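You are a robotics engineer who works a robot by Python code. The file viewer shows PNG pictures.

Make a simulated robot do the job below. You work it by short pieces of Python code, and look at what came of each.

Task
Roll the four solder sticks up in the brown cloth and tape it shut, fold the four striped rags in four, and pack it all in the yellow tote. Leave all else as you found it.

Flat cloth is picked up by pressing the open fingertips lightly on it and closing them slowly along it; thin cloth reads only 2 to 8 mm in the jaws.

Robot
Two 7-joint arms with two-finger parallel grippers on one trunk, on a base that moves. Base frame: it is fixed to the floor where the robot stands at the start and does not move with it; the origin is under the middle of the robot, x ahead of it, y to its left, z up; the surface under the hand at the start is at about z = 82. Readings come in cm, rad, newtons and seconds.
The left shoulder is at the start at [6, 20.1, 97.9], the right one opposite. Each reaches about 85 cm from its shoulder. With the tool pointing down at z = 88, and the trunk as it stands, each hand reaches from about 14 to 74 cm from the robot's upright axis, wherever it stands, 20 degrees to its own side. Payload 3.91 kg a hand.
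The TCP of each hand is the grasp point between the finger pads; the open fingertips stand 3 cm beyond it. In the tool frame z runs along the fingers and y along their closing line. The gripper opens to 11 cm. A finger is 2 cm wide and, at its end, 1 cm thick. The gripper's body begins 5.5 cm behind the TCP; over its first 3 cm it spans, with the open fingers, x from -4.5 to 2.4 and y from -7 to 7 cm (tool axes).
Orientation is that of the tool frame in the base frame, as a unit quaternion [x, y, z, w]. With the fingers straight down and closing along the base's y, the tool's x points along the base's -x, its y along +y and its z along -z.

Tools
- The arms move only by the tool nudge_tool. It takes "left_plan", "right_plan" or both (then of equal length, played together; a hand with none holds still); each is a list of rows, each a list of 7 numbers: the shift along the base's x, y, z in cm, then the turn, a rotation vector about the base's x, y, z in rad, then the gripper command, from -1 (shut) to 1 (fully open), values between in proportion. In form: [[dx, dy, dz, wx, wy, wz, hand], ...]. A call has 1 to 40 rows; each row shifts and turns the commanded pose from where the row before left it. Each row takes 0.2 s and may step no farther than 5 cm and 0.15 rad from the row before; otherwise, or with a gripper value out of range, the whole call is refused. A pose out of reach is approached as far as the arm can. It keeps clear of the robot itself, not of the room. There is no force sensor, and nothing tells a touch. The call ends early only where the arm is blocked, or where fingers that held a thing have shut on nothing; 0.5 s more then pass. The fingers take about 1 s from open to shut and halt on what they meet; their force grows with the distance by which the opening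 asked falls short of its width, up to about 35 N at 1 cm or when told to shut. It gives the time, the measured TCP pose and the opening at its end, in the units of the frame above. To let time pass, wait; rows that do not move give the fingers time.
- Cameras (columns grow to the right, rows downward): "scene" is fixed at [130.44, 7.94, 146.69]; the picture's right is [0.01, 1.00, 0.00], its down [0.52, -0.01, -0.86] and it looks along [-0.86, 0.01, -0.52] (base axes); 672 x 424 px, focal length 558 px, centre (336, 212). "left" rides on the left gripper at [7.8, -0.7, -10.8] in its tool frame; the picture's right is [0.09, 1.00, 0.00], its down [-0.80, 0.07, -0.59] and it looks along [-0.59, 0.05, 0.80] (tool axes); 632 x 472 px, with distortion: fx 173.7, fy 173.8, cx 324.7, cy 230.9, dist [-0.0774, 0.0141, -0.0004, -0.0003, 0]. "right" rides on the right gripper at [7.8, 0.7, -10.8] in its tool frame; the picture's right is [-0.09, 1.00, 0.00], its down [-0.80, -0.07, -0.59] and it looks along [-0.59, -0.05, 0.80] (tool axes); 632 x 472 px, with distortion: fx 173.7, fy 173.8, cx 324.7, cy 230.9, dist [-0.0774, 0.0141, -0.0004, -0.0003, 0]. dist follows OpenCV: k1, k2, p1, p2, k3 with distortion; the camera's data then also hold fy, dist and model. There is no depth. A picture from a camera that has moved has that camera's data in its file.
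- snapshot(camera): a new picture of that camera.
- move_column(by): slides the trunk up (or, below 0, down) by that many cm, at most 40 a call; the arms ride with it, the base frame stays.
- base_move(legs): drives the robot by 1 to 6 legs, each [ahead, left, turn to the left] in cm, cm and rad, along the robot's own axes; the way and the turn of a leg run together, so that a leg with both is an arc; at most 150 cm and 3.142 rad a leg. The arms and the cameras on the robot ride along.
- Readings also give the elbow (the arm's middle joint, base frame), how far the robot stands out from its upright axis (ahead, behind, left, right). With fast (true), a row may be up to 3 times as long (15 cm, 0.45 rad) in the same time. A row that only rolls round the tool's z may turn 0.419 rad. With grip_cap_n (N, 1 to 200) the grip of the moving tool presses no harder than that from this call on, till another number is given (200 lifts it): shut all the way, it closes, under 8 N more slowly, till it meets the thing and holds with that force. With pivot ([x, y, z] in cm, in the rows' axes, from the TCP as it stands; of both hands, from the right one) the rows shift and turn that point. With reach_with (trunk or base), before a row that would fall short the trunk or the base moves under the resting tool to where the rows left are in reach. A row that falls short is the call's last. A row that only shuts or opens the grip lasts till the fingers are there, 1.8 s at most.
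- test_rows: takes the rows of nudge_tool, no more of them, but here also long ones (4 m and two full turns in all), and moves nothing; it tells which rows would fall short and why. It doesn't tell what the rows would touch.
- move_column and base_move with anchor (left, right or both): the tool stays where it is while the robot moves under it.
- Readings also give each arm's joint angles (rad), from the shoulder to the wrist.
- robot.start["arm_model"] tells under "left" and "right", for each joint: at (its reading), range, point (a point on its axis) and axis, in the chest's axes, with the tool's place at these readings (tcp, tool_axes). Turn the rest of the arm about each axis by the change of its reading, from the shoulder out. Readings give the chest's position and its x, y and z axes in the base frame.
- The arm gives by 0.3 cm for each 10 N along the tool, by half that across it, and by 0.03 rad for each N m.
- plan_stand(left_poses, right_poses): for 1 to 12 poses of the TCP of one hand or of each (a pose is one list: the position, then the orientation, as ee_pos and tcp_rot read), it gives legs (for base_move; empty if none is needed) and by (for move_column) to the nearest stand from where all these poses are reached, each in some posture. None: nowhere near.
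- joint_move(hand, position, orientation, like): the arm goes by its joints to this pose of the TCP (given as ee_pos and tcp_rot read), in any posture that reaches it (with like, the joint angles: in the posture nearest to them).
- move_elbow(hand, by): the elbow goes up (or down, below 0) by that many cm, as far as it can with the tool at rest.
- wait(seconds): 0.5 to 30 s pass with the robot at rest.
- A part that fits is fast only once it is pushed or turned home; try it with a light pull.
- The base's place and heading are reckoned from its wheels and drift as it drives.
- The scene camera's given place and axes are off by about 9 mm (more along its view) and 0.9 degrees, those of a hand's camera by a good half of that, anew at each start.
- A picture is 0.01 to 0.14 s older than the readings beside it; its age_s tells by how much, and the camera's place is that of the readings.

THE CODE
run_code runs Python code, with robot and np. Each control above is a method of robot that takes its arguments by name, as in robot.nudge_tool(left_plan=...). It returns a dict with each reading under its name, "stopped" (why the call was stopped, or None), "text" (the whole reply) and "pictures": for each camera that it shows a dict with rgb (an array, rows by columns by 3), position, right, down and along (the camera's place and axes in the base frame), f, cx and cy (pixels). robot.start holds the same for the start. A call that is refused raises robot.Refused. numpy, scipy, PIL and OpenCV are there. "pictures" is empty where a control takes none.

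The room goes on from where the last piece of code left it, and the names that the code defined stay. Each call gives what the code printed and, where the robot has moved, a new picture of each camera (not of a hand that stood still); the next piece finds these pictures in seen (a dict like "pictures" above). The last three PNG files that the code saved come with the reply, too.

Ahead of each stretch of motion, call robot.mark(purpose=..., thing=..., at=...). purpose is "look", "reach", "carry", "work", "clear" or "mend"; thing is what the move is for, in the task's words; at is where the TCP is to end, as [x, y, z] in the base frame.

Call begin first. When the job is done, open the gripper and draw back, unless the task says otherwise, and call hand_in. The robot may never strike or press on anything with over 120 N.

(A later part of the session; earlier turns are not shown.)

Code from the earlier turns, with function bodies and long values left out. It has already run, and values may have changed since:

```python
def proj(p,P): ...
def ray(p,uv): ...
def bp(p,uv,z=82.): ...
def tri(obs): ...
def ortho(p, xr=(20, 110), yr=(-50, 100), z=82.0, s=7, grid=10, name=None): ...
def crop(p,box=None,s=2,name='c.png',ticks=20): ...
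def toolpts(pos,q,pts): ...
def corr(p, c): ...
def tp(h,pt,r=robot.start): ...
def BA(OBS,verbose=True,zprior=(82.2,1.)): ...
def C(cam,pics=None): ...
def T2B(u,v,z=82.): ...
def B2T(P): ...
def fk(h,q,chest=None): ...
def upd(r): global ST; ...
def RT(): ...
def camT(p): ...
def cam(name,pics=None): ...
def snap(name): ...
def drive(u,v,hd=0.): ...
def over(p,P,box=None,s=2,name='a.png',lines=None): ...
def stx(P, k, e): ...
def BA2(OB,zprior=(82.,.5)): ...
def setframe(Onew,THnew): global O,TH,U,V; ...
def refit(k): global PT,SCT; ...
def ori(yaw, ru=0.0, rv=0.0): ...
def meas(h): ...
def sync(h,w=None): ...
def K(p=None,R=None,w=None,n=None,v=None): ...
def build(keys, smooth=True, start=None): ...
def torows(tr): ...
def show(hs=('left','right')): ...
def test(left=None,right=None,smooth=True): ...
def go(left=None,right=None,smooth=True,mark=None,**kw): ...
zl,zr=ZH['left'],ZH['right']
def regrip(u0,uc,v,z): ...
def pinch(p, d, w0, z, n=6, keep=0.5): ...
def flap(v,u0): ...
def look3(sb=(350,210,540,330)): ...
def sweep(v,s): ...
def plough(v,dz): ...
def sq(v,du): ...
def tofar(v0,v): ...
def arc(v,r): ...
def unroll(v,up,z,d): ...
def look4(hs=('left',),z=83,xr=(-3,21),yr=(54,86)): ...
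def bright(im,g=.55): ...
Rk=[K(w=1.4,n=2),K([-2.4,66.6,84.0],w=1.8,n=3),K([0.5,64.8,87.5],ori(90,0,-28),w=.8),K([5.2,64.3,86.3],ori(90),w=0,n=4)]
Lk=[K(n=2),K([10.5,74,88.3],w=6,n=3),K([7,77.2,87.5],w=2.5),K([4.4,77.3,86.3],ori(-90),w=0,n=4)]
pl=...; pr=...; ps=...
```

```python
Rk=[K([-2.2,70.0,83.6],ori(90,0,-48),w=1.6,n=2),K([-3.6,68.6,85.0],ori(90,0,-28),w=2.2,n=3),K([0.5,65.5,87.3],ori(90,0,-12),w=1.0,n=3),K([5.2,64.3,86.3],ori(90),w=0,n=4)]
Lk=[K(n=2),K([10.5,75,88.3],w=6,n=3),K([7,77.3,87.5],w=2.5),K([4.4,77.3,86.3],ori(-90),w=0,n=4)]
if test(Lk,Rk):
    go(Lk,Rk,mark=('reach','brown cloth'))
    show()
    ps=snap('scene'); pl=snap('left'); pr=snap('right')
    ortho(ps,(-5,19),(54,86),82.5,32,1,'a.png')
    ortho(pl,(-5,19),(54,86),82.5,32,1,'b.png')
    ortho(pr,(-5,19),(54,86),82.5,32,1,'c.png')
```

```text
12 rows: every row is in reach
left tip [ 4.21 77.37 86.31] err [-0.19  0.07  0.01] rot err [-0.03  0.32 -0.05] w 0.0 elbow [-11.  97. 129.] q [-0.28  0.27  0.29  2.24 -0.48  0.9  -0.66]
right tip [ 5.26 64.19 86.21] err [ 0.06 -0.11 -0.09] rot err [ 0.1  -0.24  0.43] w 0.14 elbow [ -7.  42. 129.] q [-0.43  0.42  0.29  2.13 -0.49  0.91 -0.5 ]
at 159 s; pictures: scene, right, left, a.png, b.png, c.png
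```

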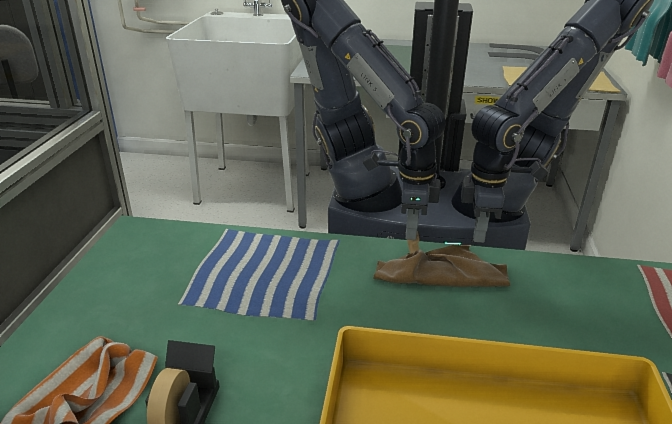

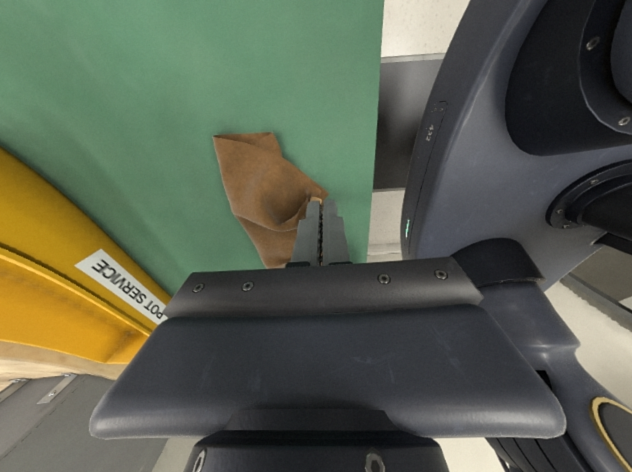

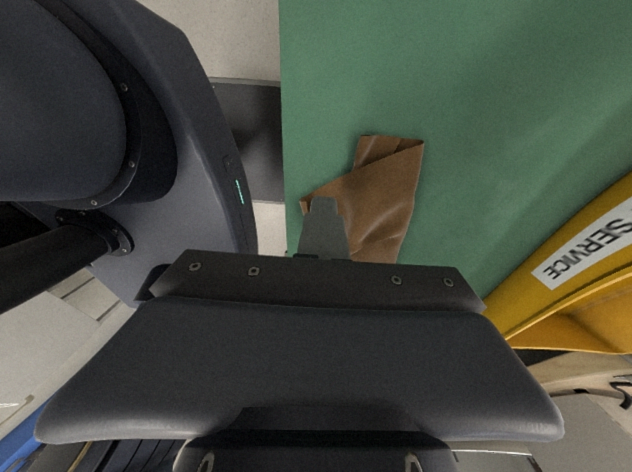

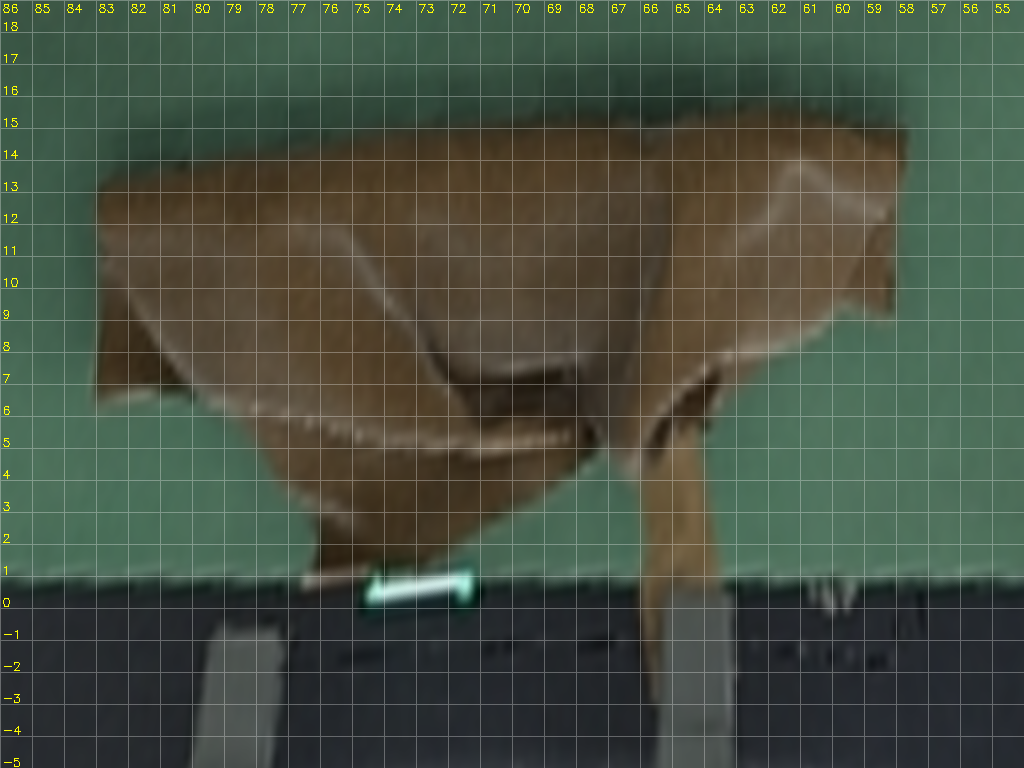

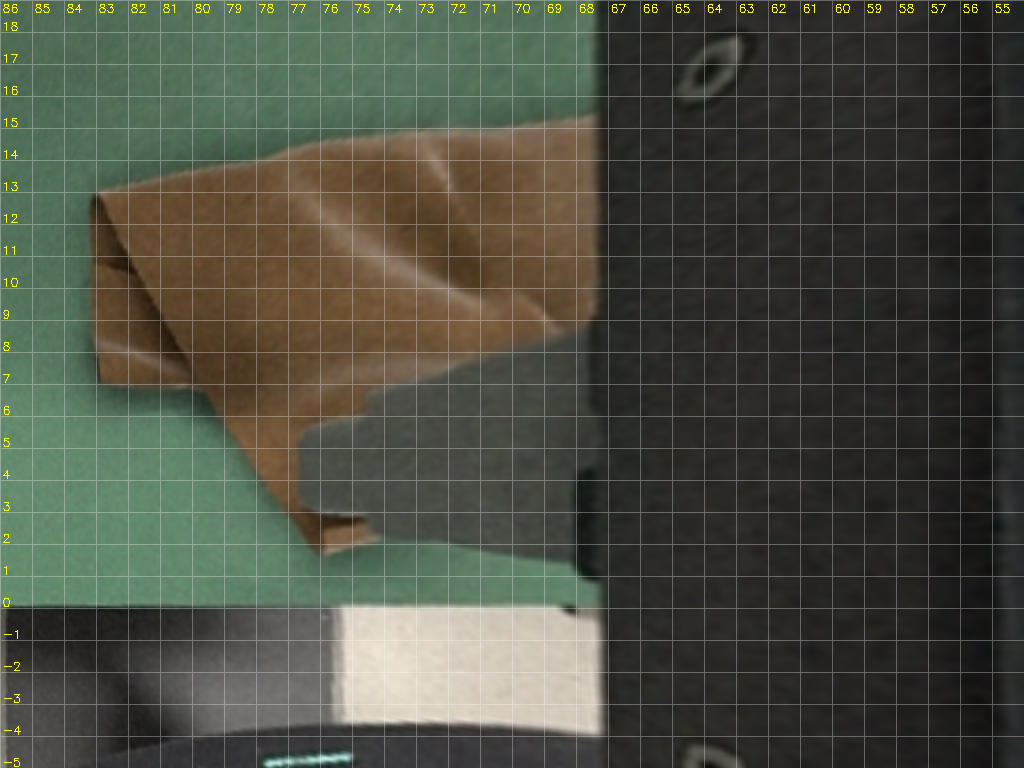

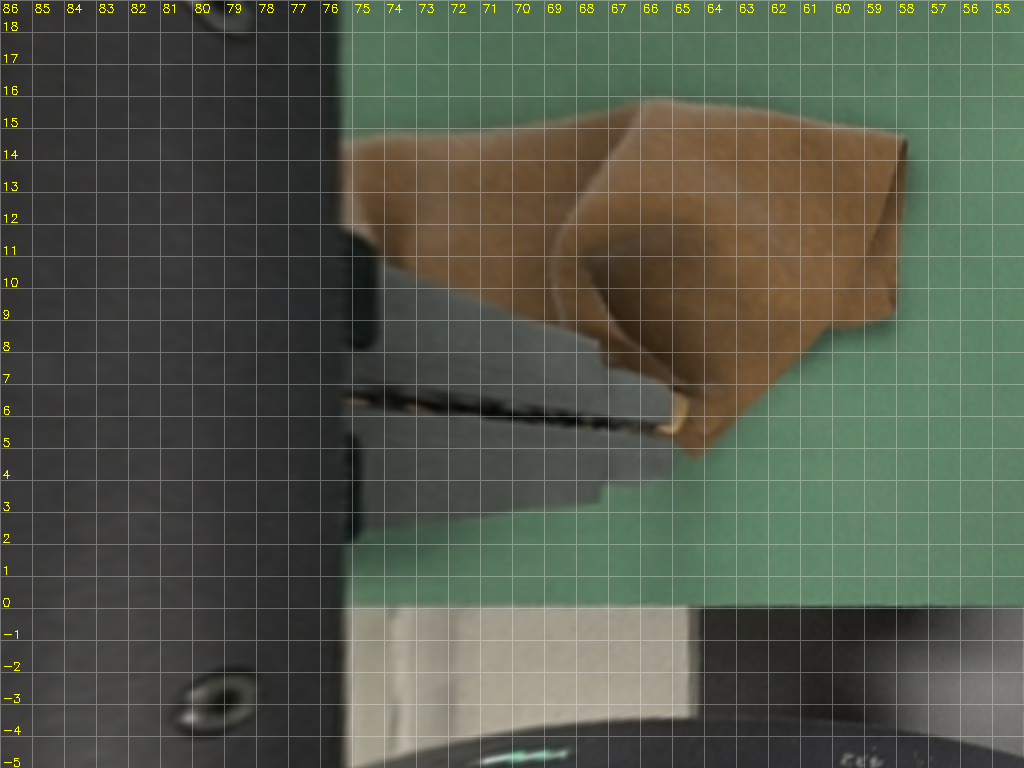

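```python
crop(ps,(370,215,520,300),7,'a.png',10)
crop(pr,(250,150,370,270),8,'b.png',10)
crop(pl,(270,120,430,280),6,'c.png',10)
```

```text
at 159 s; pictures: a.png, b.png, c.png
```

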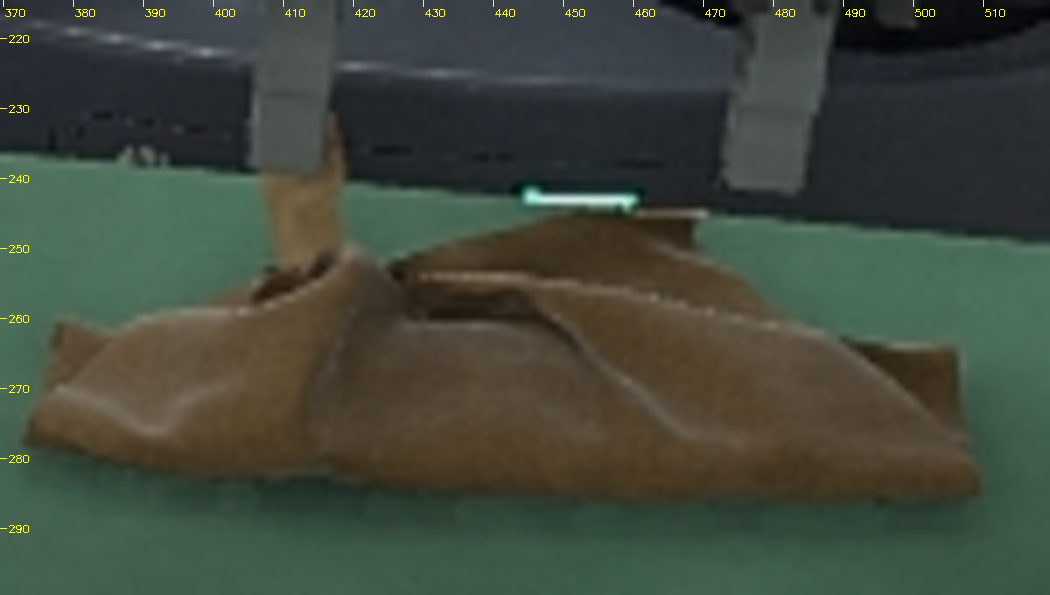

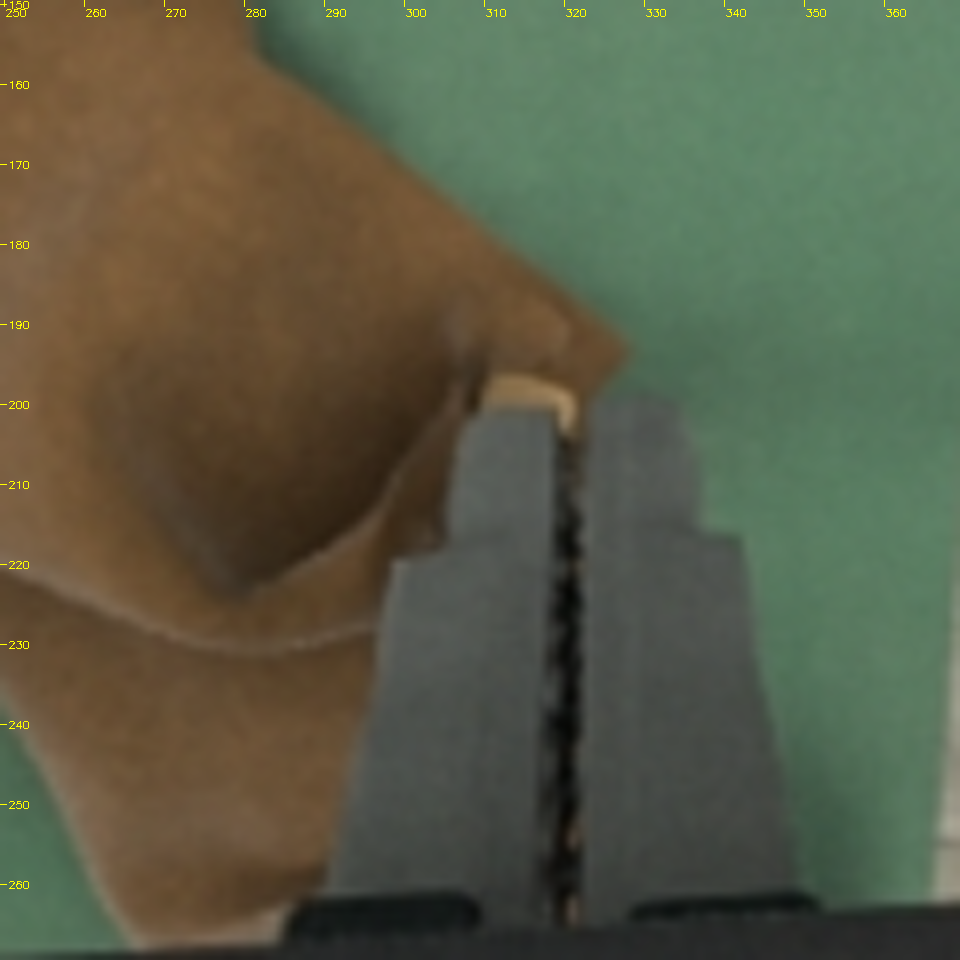

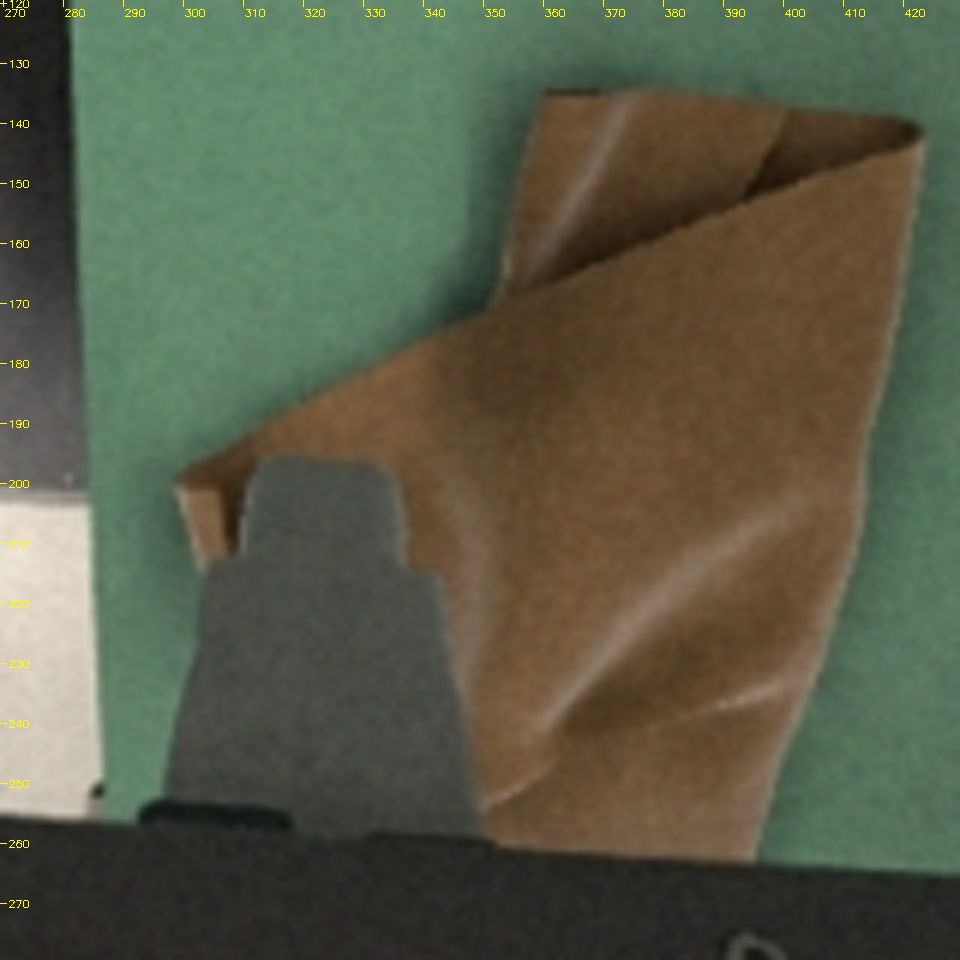

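```python
Lk=[K([3.8,75.9,83.4],n=3),K([3.8,75.8,zl+.07],n=3),K(n=1),K([2.4,78.6,zl+.07],n=4),K([1.8,80.8,zl+.07],n=4),K(n=2)]
Rk=[K([3.5,63.9,86.0],n=3),K([1.8,63.9,85.3],n=3),K(n=1),K([-0.4,66.6,84.3],n=4),K([-1.6,69.0,83.6],n=4),K([-2.0,69.2,83.3],n=2)]
if test(Lk,Rk):
    go(Lk,Rk,mark=('mend','brown cloth','left'))
    show()
    ps=snap('scene'); pl=snap('left'); pr=snap('right')
    ortho(ps,(-5,19),(54,86),82.5,32,1,'a.png')
    ortho(pl,(-5,19),(54,86),82.5,32,1,'b.png')
    ortho(pr,(-5,19),(54,86),82.5,32,1,'c.png')
```

```text
17 rows: every row is in reach
left tip [ 1.65 80.89 82.14] err [-0.15  0.09  0.05] rot err [-0.1   0.24 -0.05] w 0.0 elbow [-11.  97. 129.] q [-0.22  0.27  0.22  2.41 -0.58  0.72 -0.65]
right tip [-2.03 69.19 83.2 ] err [-0.03 -0.01 -0.1 ] rot err [ 0.03 -0.32  0.43] w 0.14 elbow [ -6.  48. 129.] q [-0.67  0.53  0.32  2.23 -0.53  0.78 -0.16]
at 162 s; pictures: scene, right, left, a.png, b.png, c.png
```

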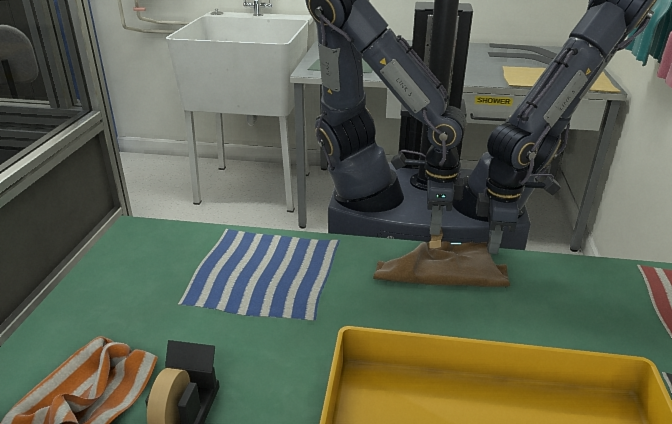

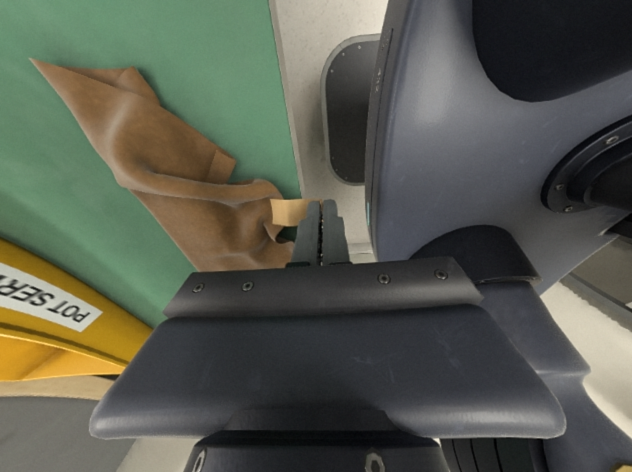

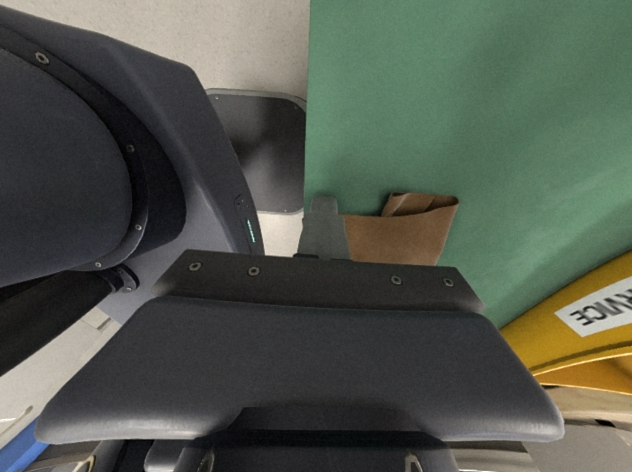

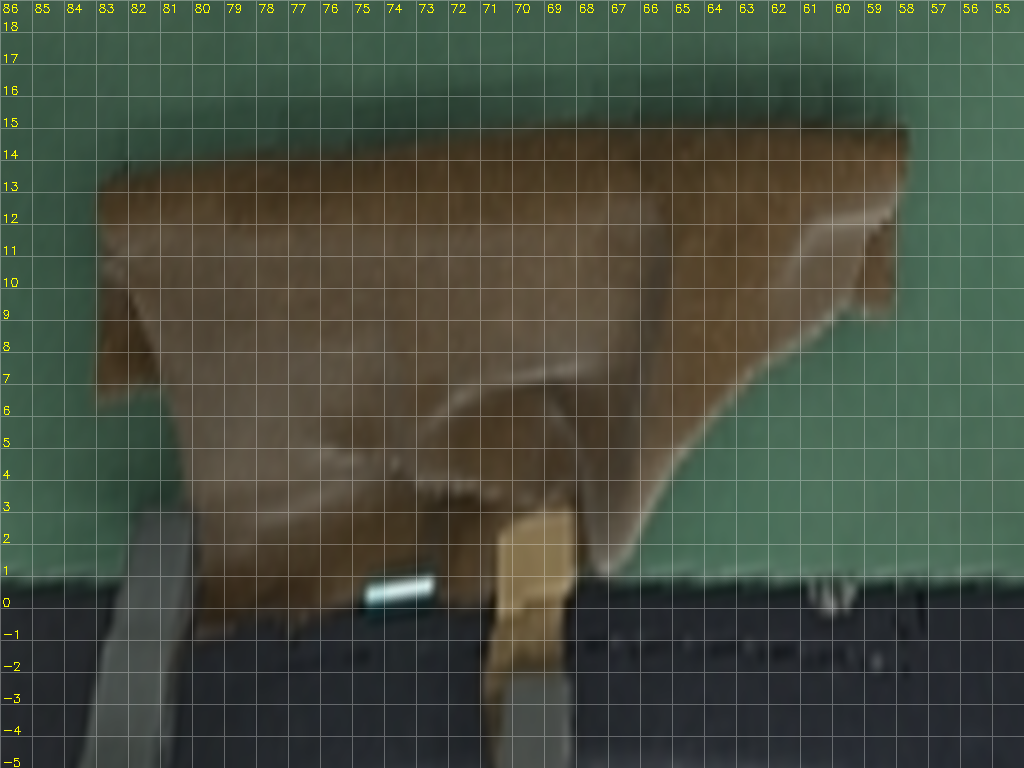

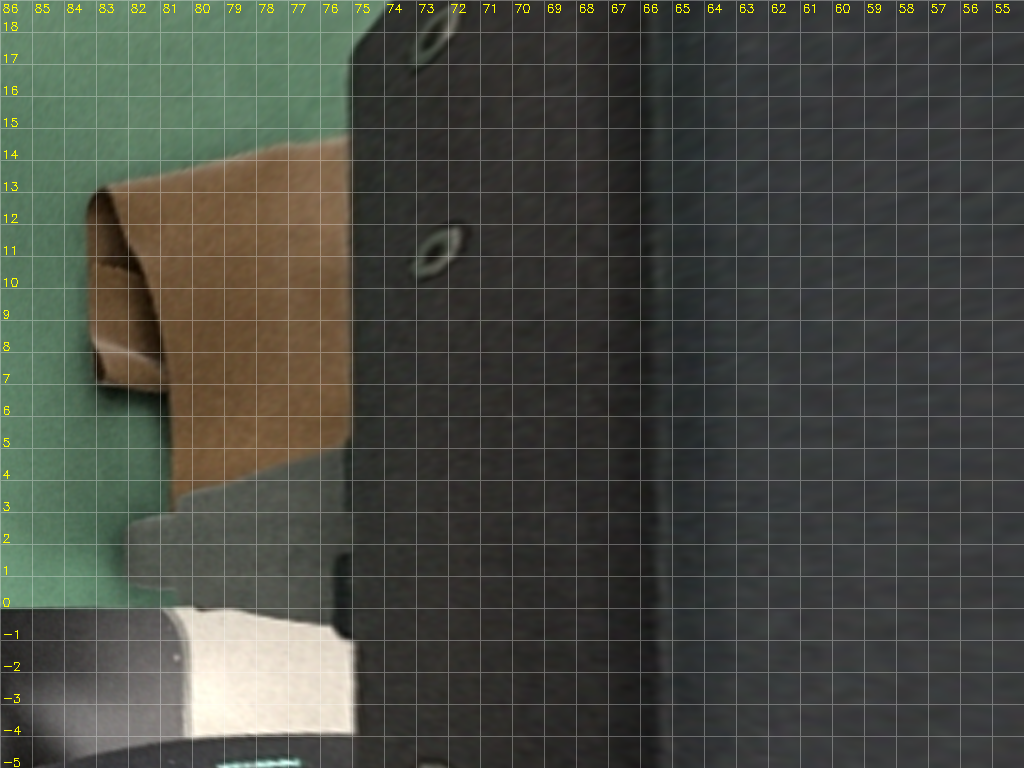

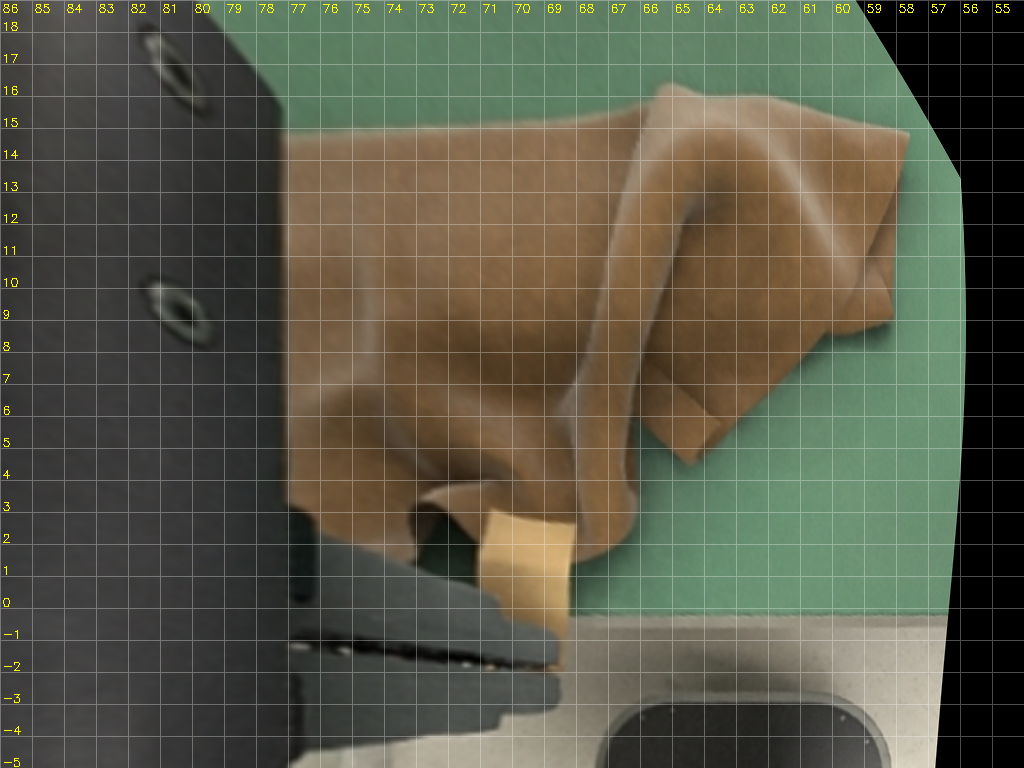

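```python
Rk=[K([-3.2,69.2,83.2],w=3.5,n=4),K([-4.4,69.2,83.4],w=5,n=4),K(n=1)]
if test(None,Rk):
    go(None,Rk,mark=('clear','tape'))
    show()
    ps=snap('scene'); pr=snap('right')
    ortho(ps,(-8,16),(54,86),82.5,32,1,'a.png')
    crop(pr,(200,120,400,280),5,'b.png',10)
    ortho(pr,(-8,16),(54,86),82.5,32,1,'c.png')
```

```text
9 rows: every row is in reach
left tip [ 1.65 80.88 82.14] err [-0.15  0.08  0.05] rot err [-0.1   0.24 -0.05] w 0.0 elbow [-11.  97. 129.] q [-0.22  0.27  0.22  2.41 -0.58  0.72 -0.65]
right tip [-4.35 69.13 83.32] err [ 0.05 -0.07 -0.08] rot err [-0.15 -0.17  0.27] w 4.97 elbow [ -7.  48. 129.] q [-0.71  0.51  0.34  2.27 -0.51  0.77 -0.1 ]
at 164 s; pictures: scene, right, a.png, b.png, c.png
```

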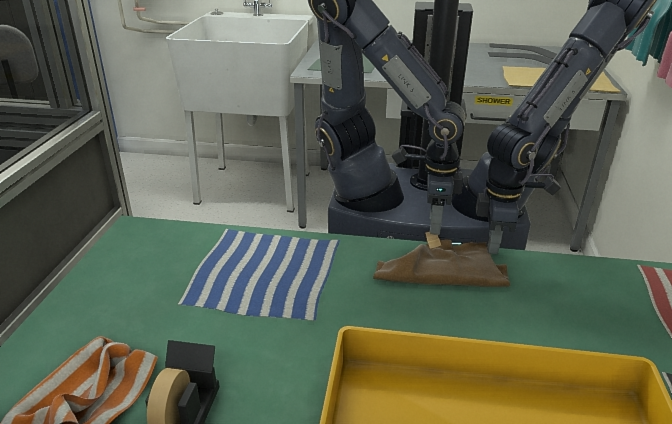

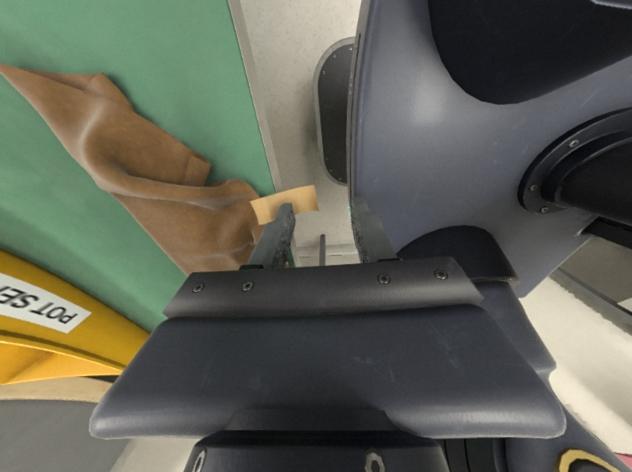

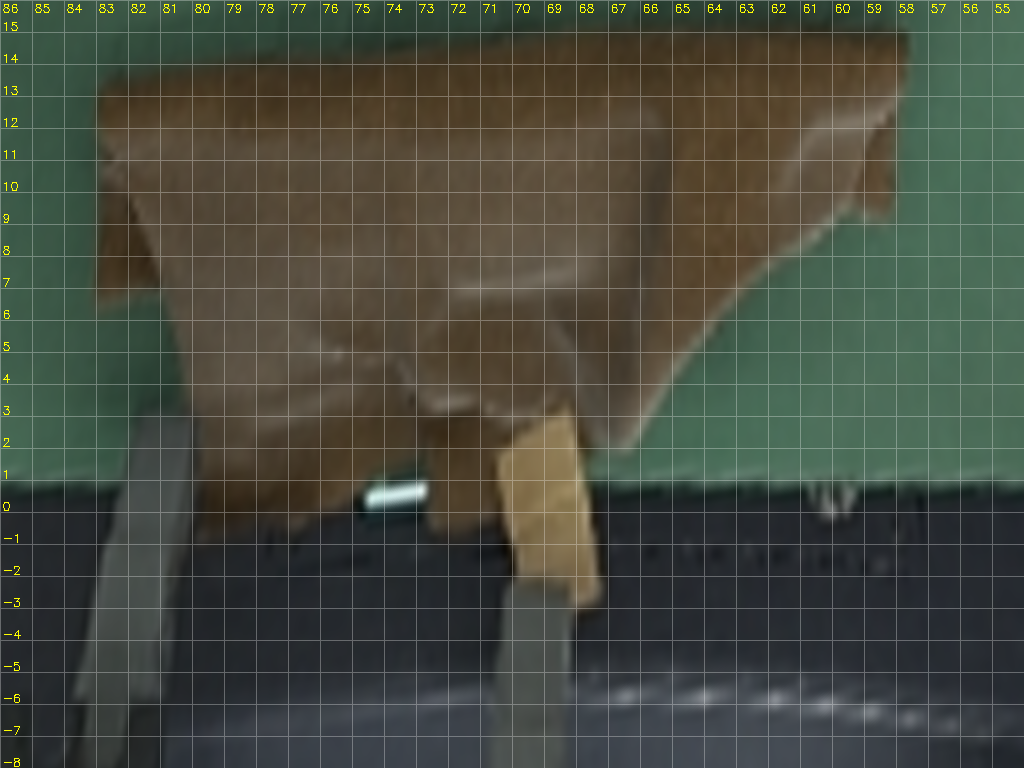

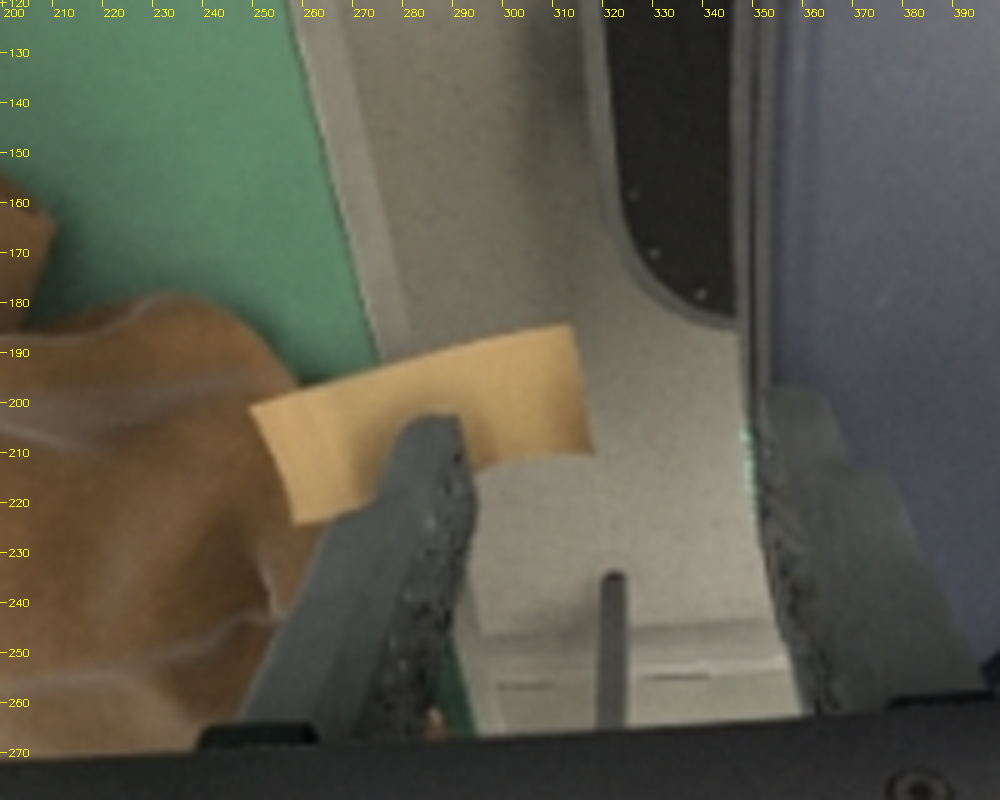

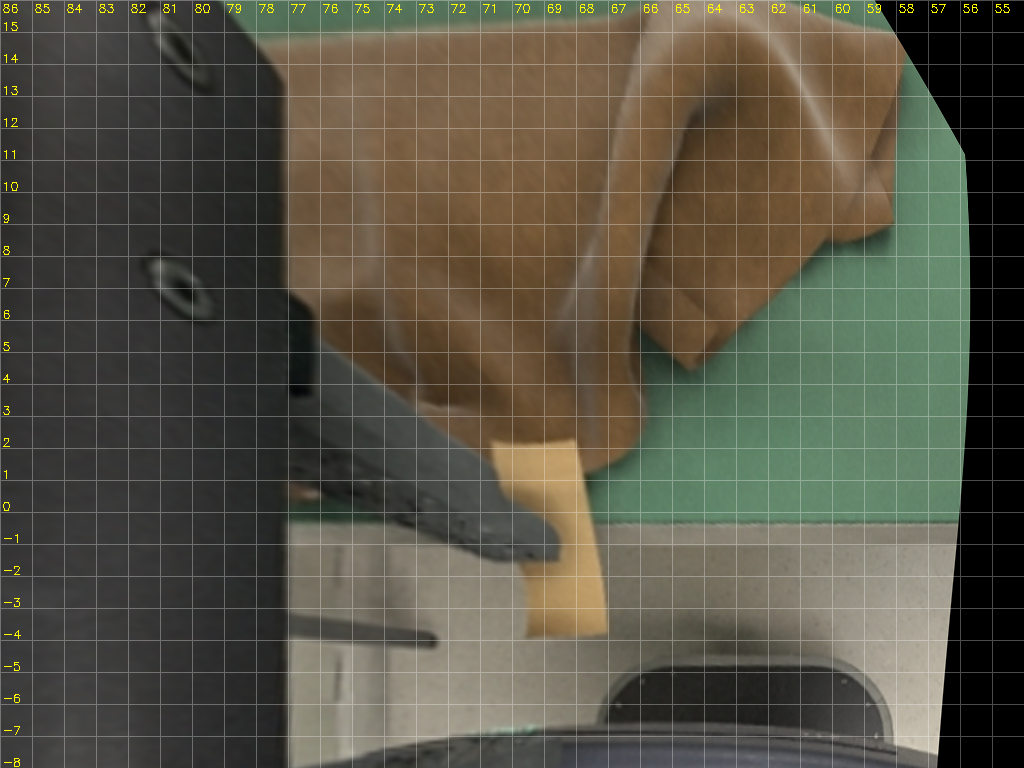

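```python
Rk=[K([-3.2,67.5,86.2],w=3,n=3),K([4.5,64.0,86.3],w=0,n=4),K([6.7,64.2,83.6],n=3),K([6.7,64.2,zr+.07],n=3),K(n=1),K([5.2,61.4,zr+.07],n=4),K([4.3,58.4,zr+.07],n=4),K(n=1)]
if test(None,Rk):
    go(None,Rk,mark=('mend','brown cloth'))
    show()
    ps=snap('scene'); pr=snap('right')
    ortho(ps,(-6,18),(54,86),82.5,32,1,'a.png')
    crop(ps,(360,215,520,300),6.5,'b.png',10)
    ortho(pr,(-6,18),(54,86),82.5,32,1,'c.png')
```

```text
23 rows: every row is in reach
left tip [ 1.65 80.88 82.14] err [-0.15  0.08  0.05] rot err [-0.1   0.24 -0.05] w 0.0 elbow [-11.  97. 129.] q [-0.22  0.27  0.22  2.41 -0.58  0.72 -0.65]
right tip [ 4.41 58.46 82.08] err [0.11 0.06 0.05] rot err [ 0.28 -0.38  0.11] w 0.0 elbow [ -7.  41. 129.] q [-0.31  0.39  0.21  2.29 -0.59  0.73 -0.56]
at 169 s; pictures: scene, right, a.png, b.png, c.png
```

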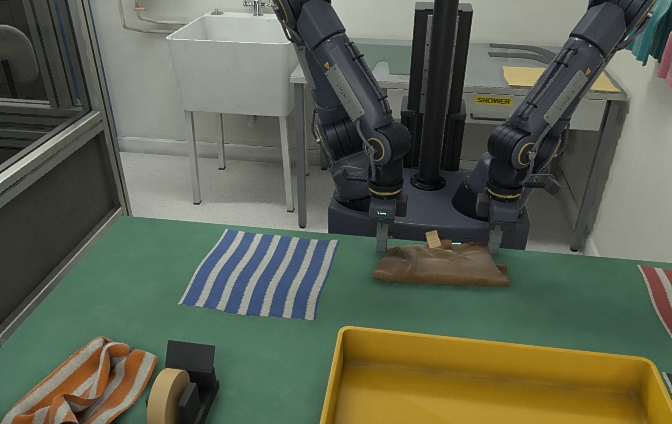

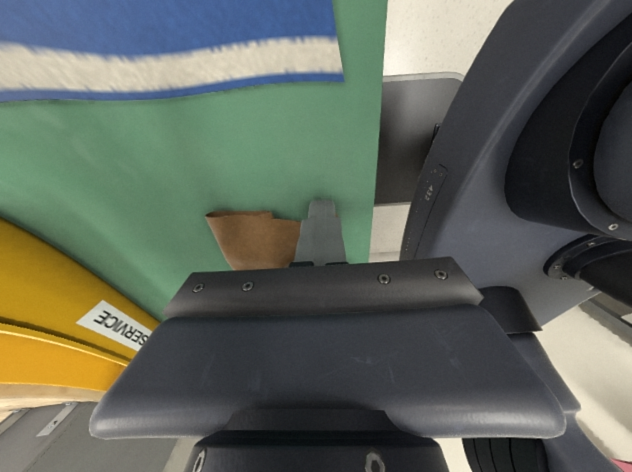

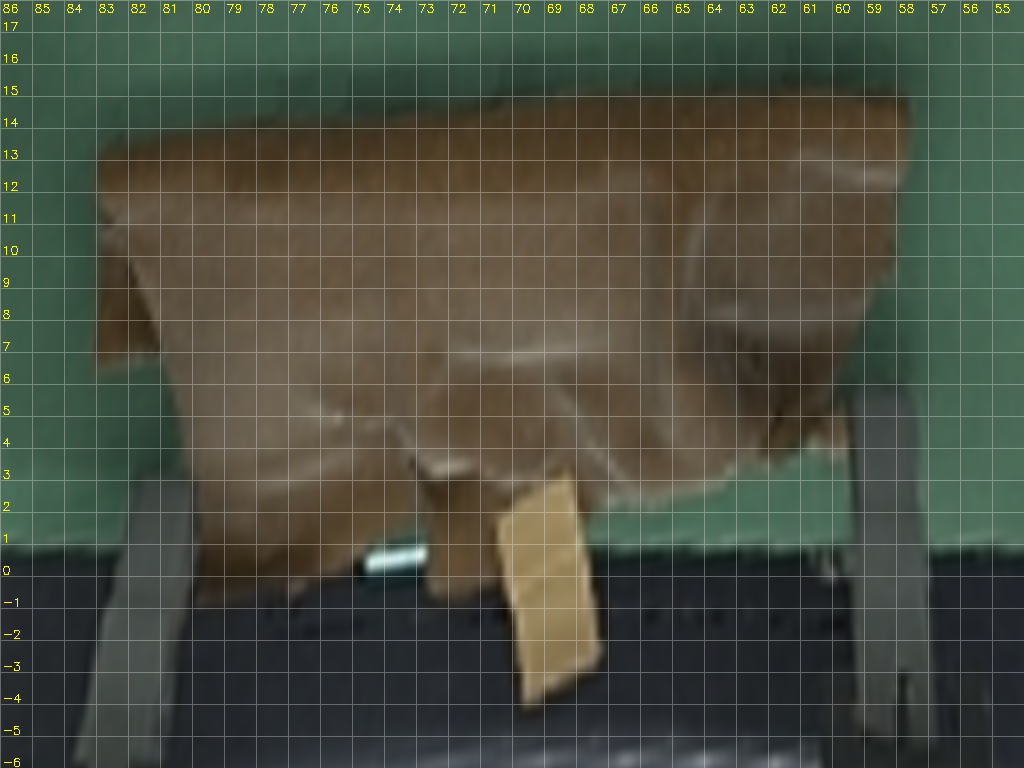

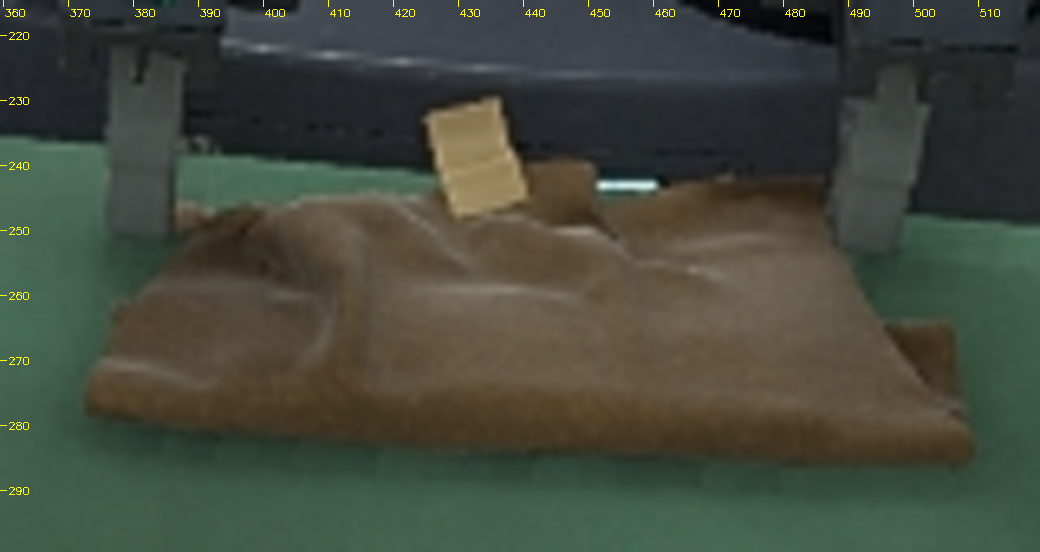

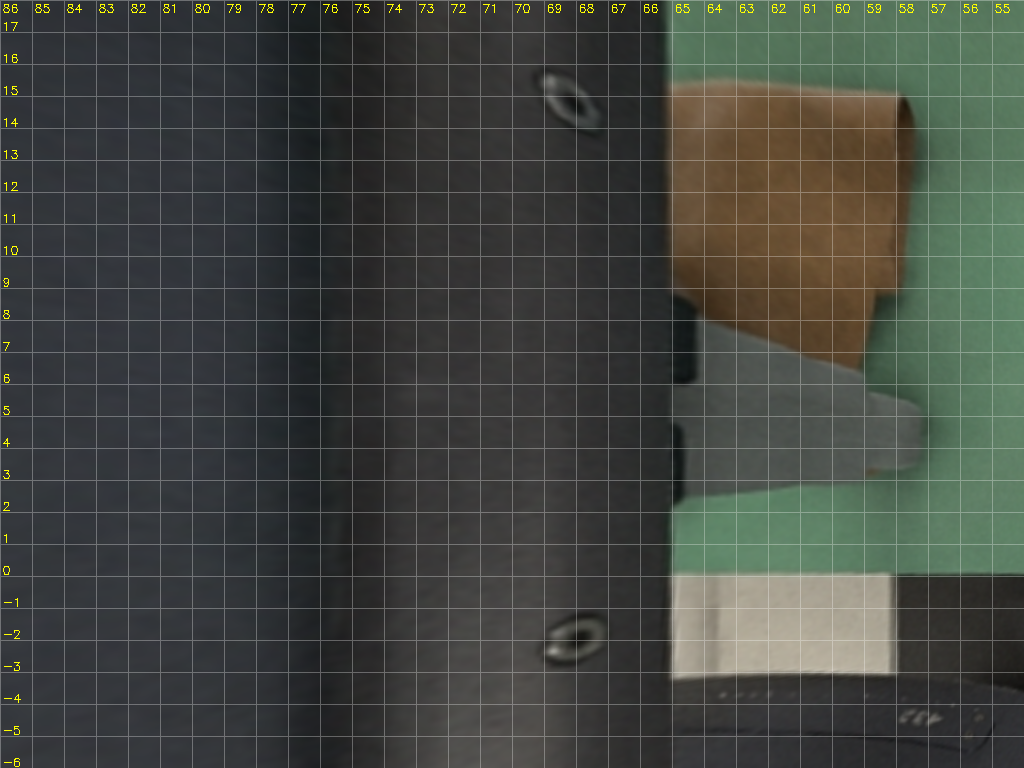

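```python
Lk=[K([2.2,80.8,85],n=2),K([8,77.5,88],ori(-87),w=6,n=3),K([11.0,76.0,87.5],ori(-85.2),w=8.4,n=3)]
Rk=[K([4.8,58.5,85],n=2),K([9.5,62,88],ori(93),w=6,n=3),K([12.0,63.8,87.5],ori(94.8),w=8.4,n=3)]
if test(Lk,Rk):
    go(Lk,Rk,mark=('reach','solder sticks in the brown cloth'))
    show()
    ps=snap('scene'); pl=snap('left'); pr=snap('right')
    ortho(ps,(-6,18),(54,86),83,32,1,'a.png')
    ortho(pl,(-6,18),(54,86),83,32,1,'b.png')
    ortho(pr,(-6,18),(54,86),83,32,1,'c.png')
```

```text
8 rows: every row is in reach
left tip [10.82 76.16 87.5 ] err [-0.18  0.16  0.  ] rot err [ 0.16  0.02 -0.23] w 8.37 elbow [ -7.  95. 128.] q [-0.27  0.4   0.25  2.01 -0.49  0.98 -0.65]
right tip [12.05 63.73 87.36] err [ 0.05 -0.07 -0.14] rot err [ 0.02 -0.16  0.09] w 8.39 elbow [ -4.  43. 128.] q [-0.34  0.5   0.27  1.92 -0.5   1.   -0.72]
at 171 s; pictures: scene, right, left, a.png, b.png, c.png
```

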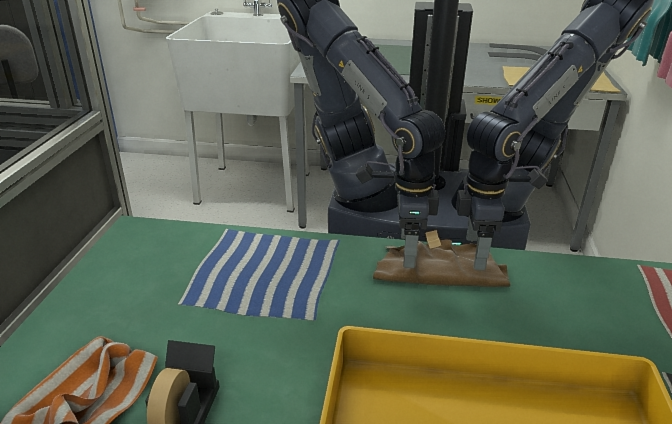

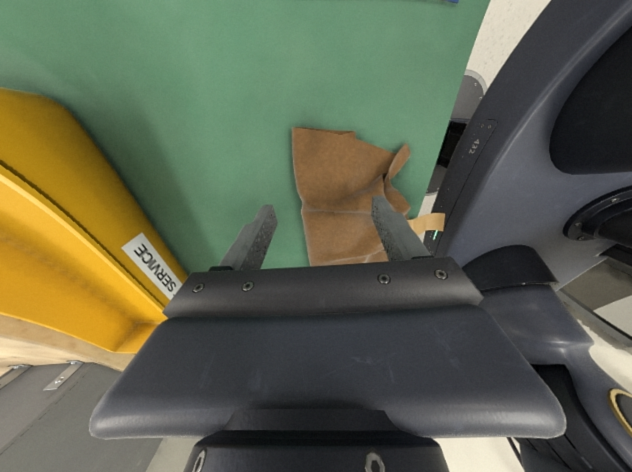

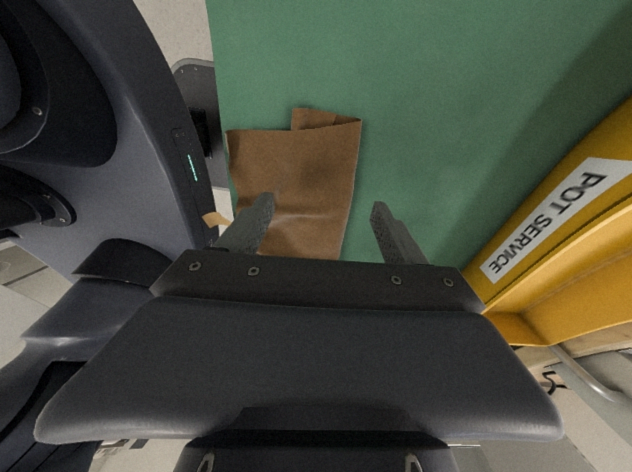

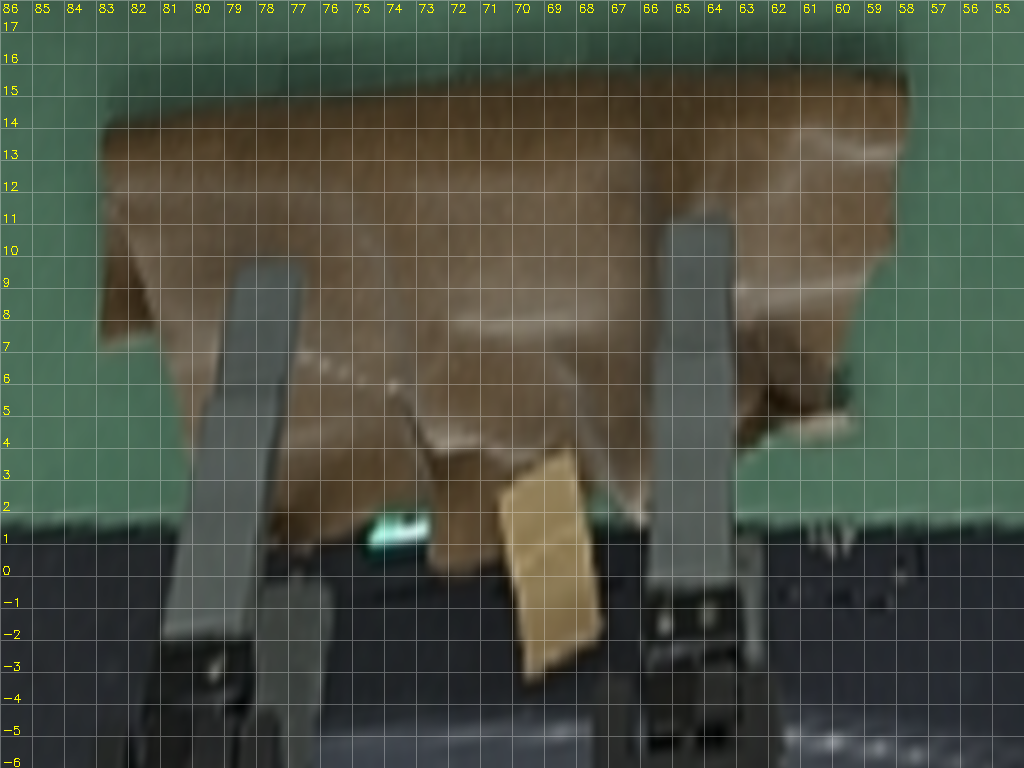

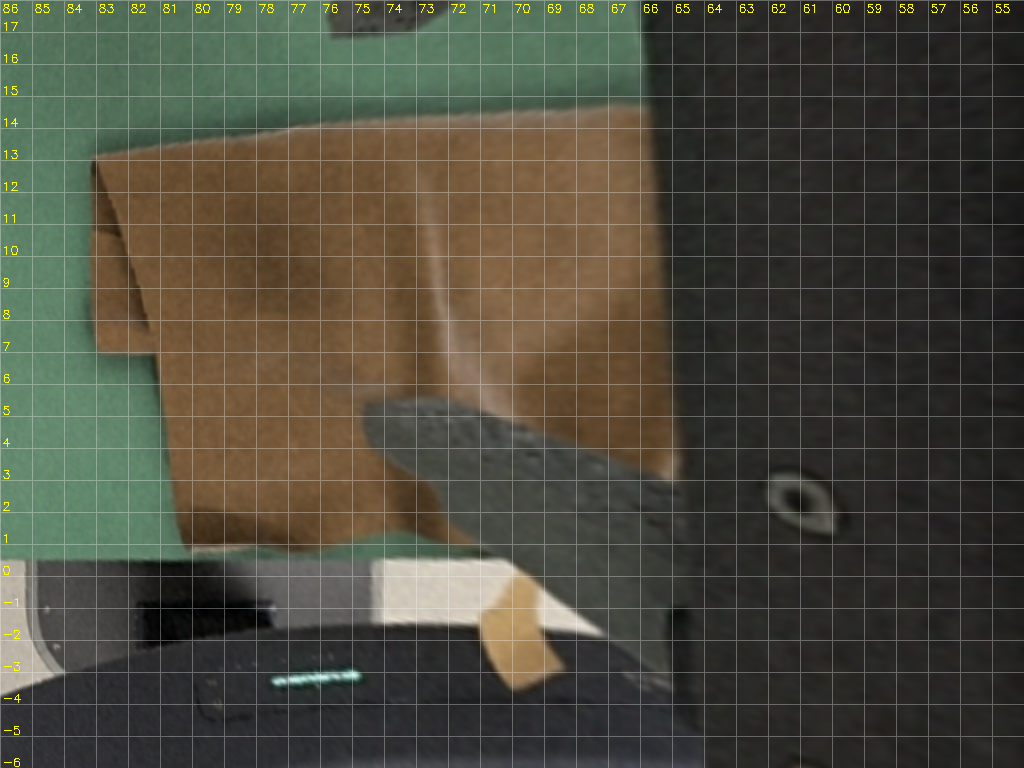

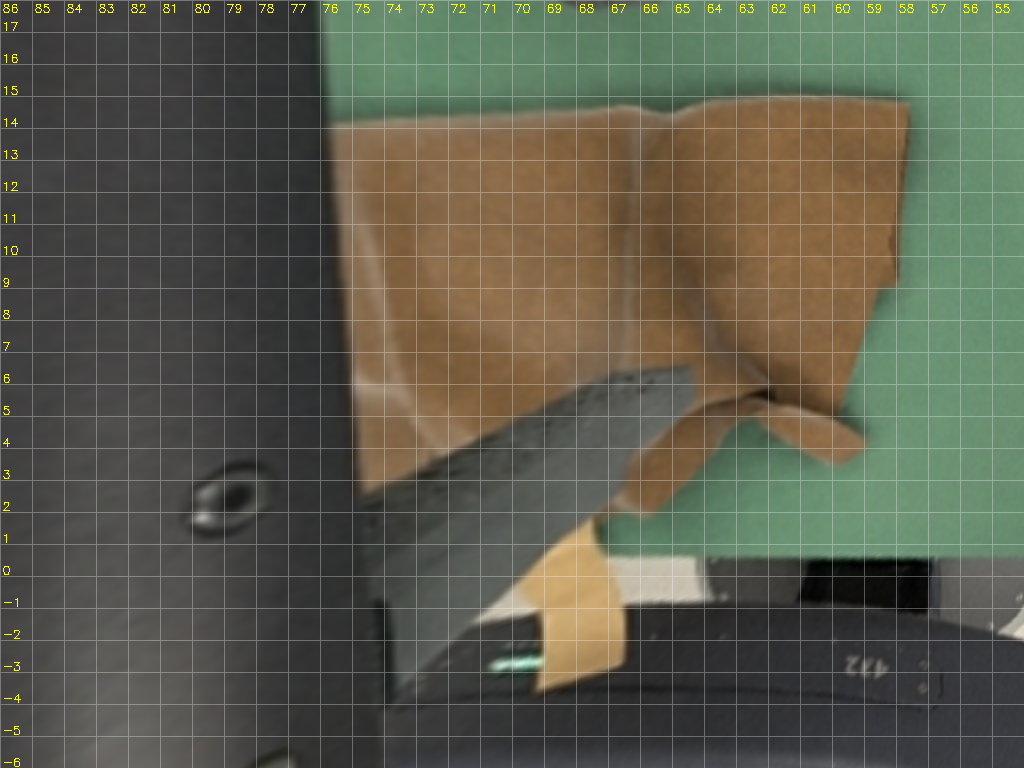

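```python
Lk=[K([11.1,75.9,83.6],n=2),K([11.1,75.9,zl+.3],w=8.0,n=3),K([11.1,75.9,zl+.25],w=6.7,n=2),K([11.1,75.9,zl+.08],w=6.5,n=1),K(w=0,n=4),K(n=1)]
Rk=[K([11.8,63.9,83.6],n=2),K([11.8,63.9,zr+.35],w=8.0,n=3),K([11.8,63.9,zr+.3],w=6.7,n=2),K([11.8,63.9,zr+.13],w=6.5,n=1),K(w=0,n=4),K(n=1)]
if test(Lk,Rk):
    go(Lk,Rk,smooth=False,mark=('reach','solder sticks in the brown cloth'))
    show()
    ps=snap('scene'); pl=snap('left'); pr=snap('right')
    crop(ps,(360,215,520,300),6.5,'a.png',10)
    crop(pl,(200,110,440,275),4.5,'b.png'); crop(pr,(200,110,440,275),4.5,'c.png')
```

```text
13 rows: every row is in reach
left tip [10.78 75.98 82.14] err [-0.32  0.08  0.04] rot err [-0.31  0.53 -0.23] w 5.06 elbow [ -3.  94. 127.] q [-0.23  0.52  0.24  2.07 -0.59  0.83 -0.58]
right tip [11.76 63.88 82.09] err [-0.04 -0.02  0.  ] rot err [0.14 0.18 0.26] w 5.08 elbow [ -1.  44. 126.] q [-0.34  0.61  0.23  1.98 -0.58  0.85 -0.67]
at 175 s; pictures: scene, right, left, a.png, b.png, c.png
```

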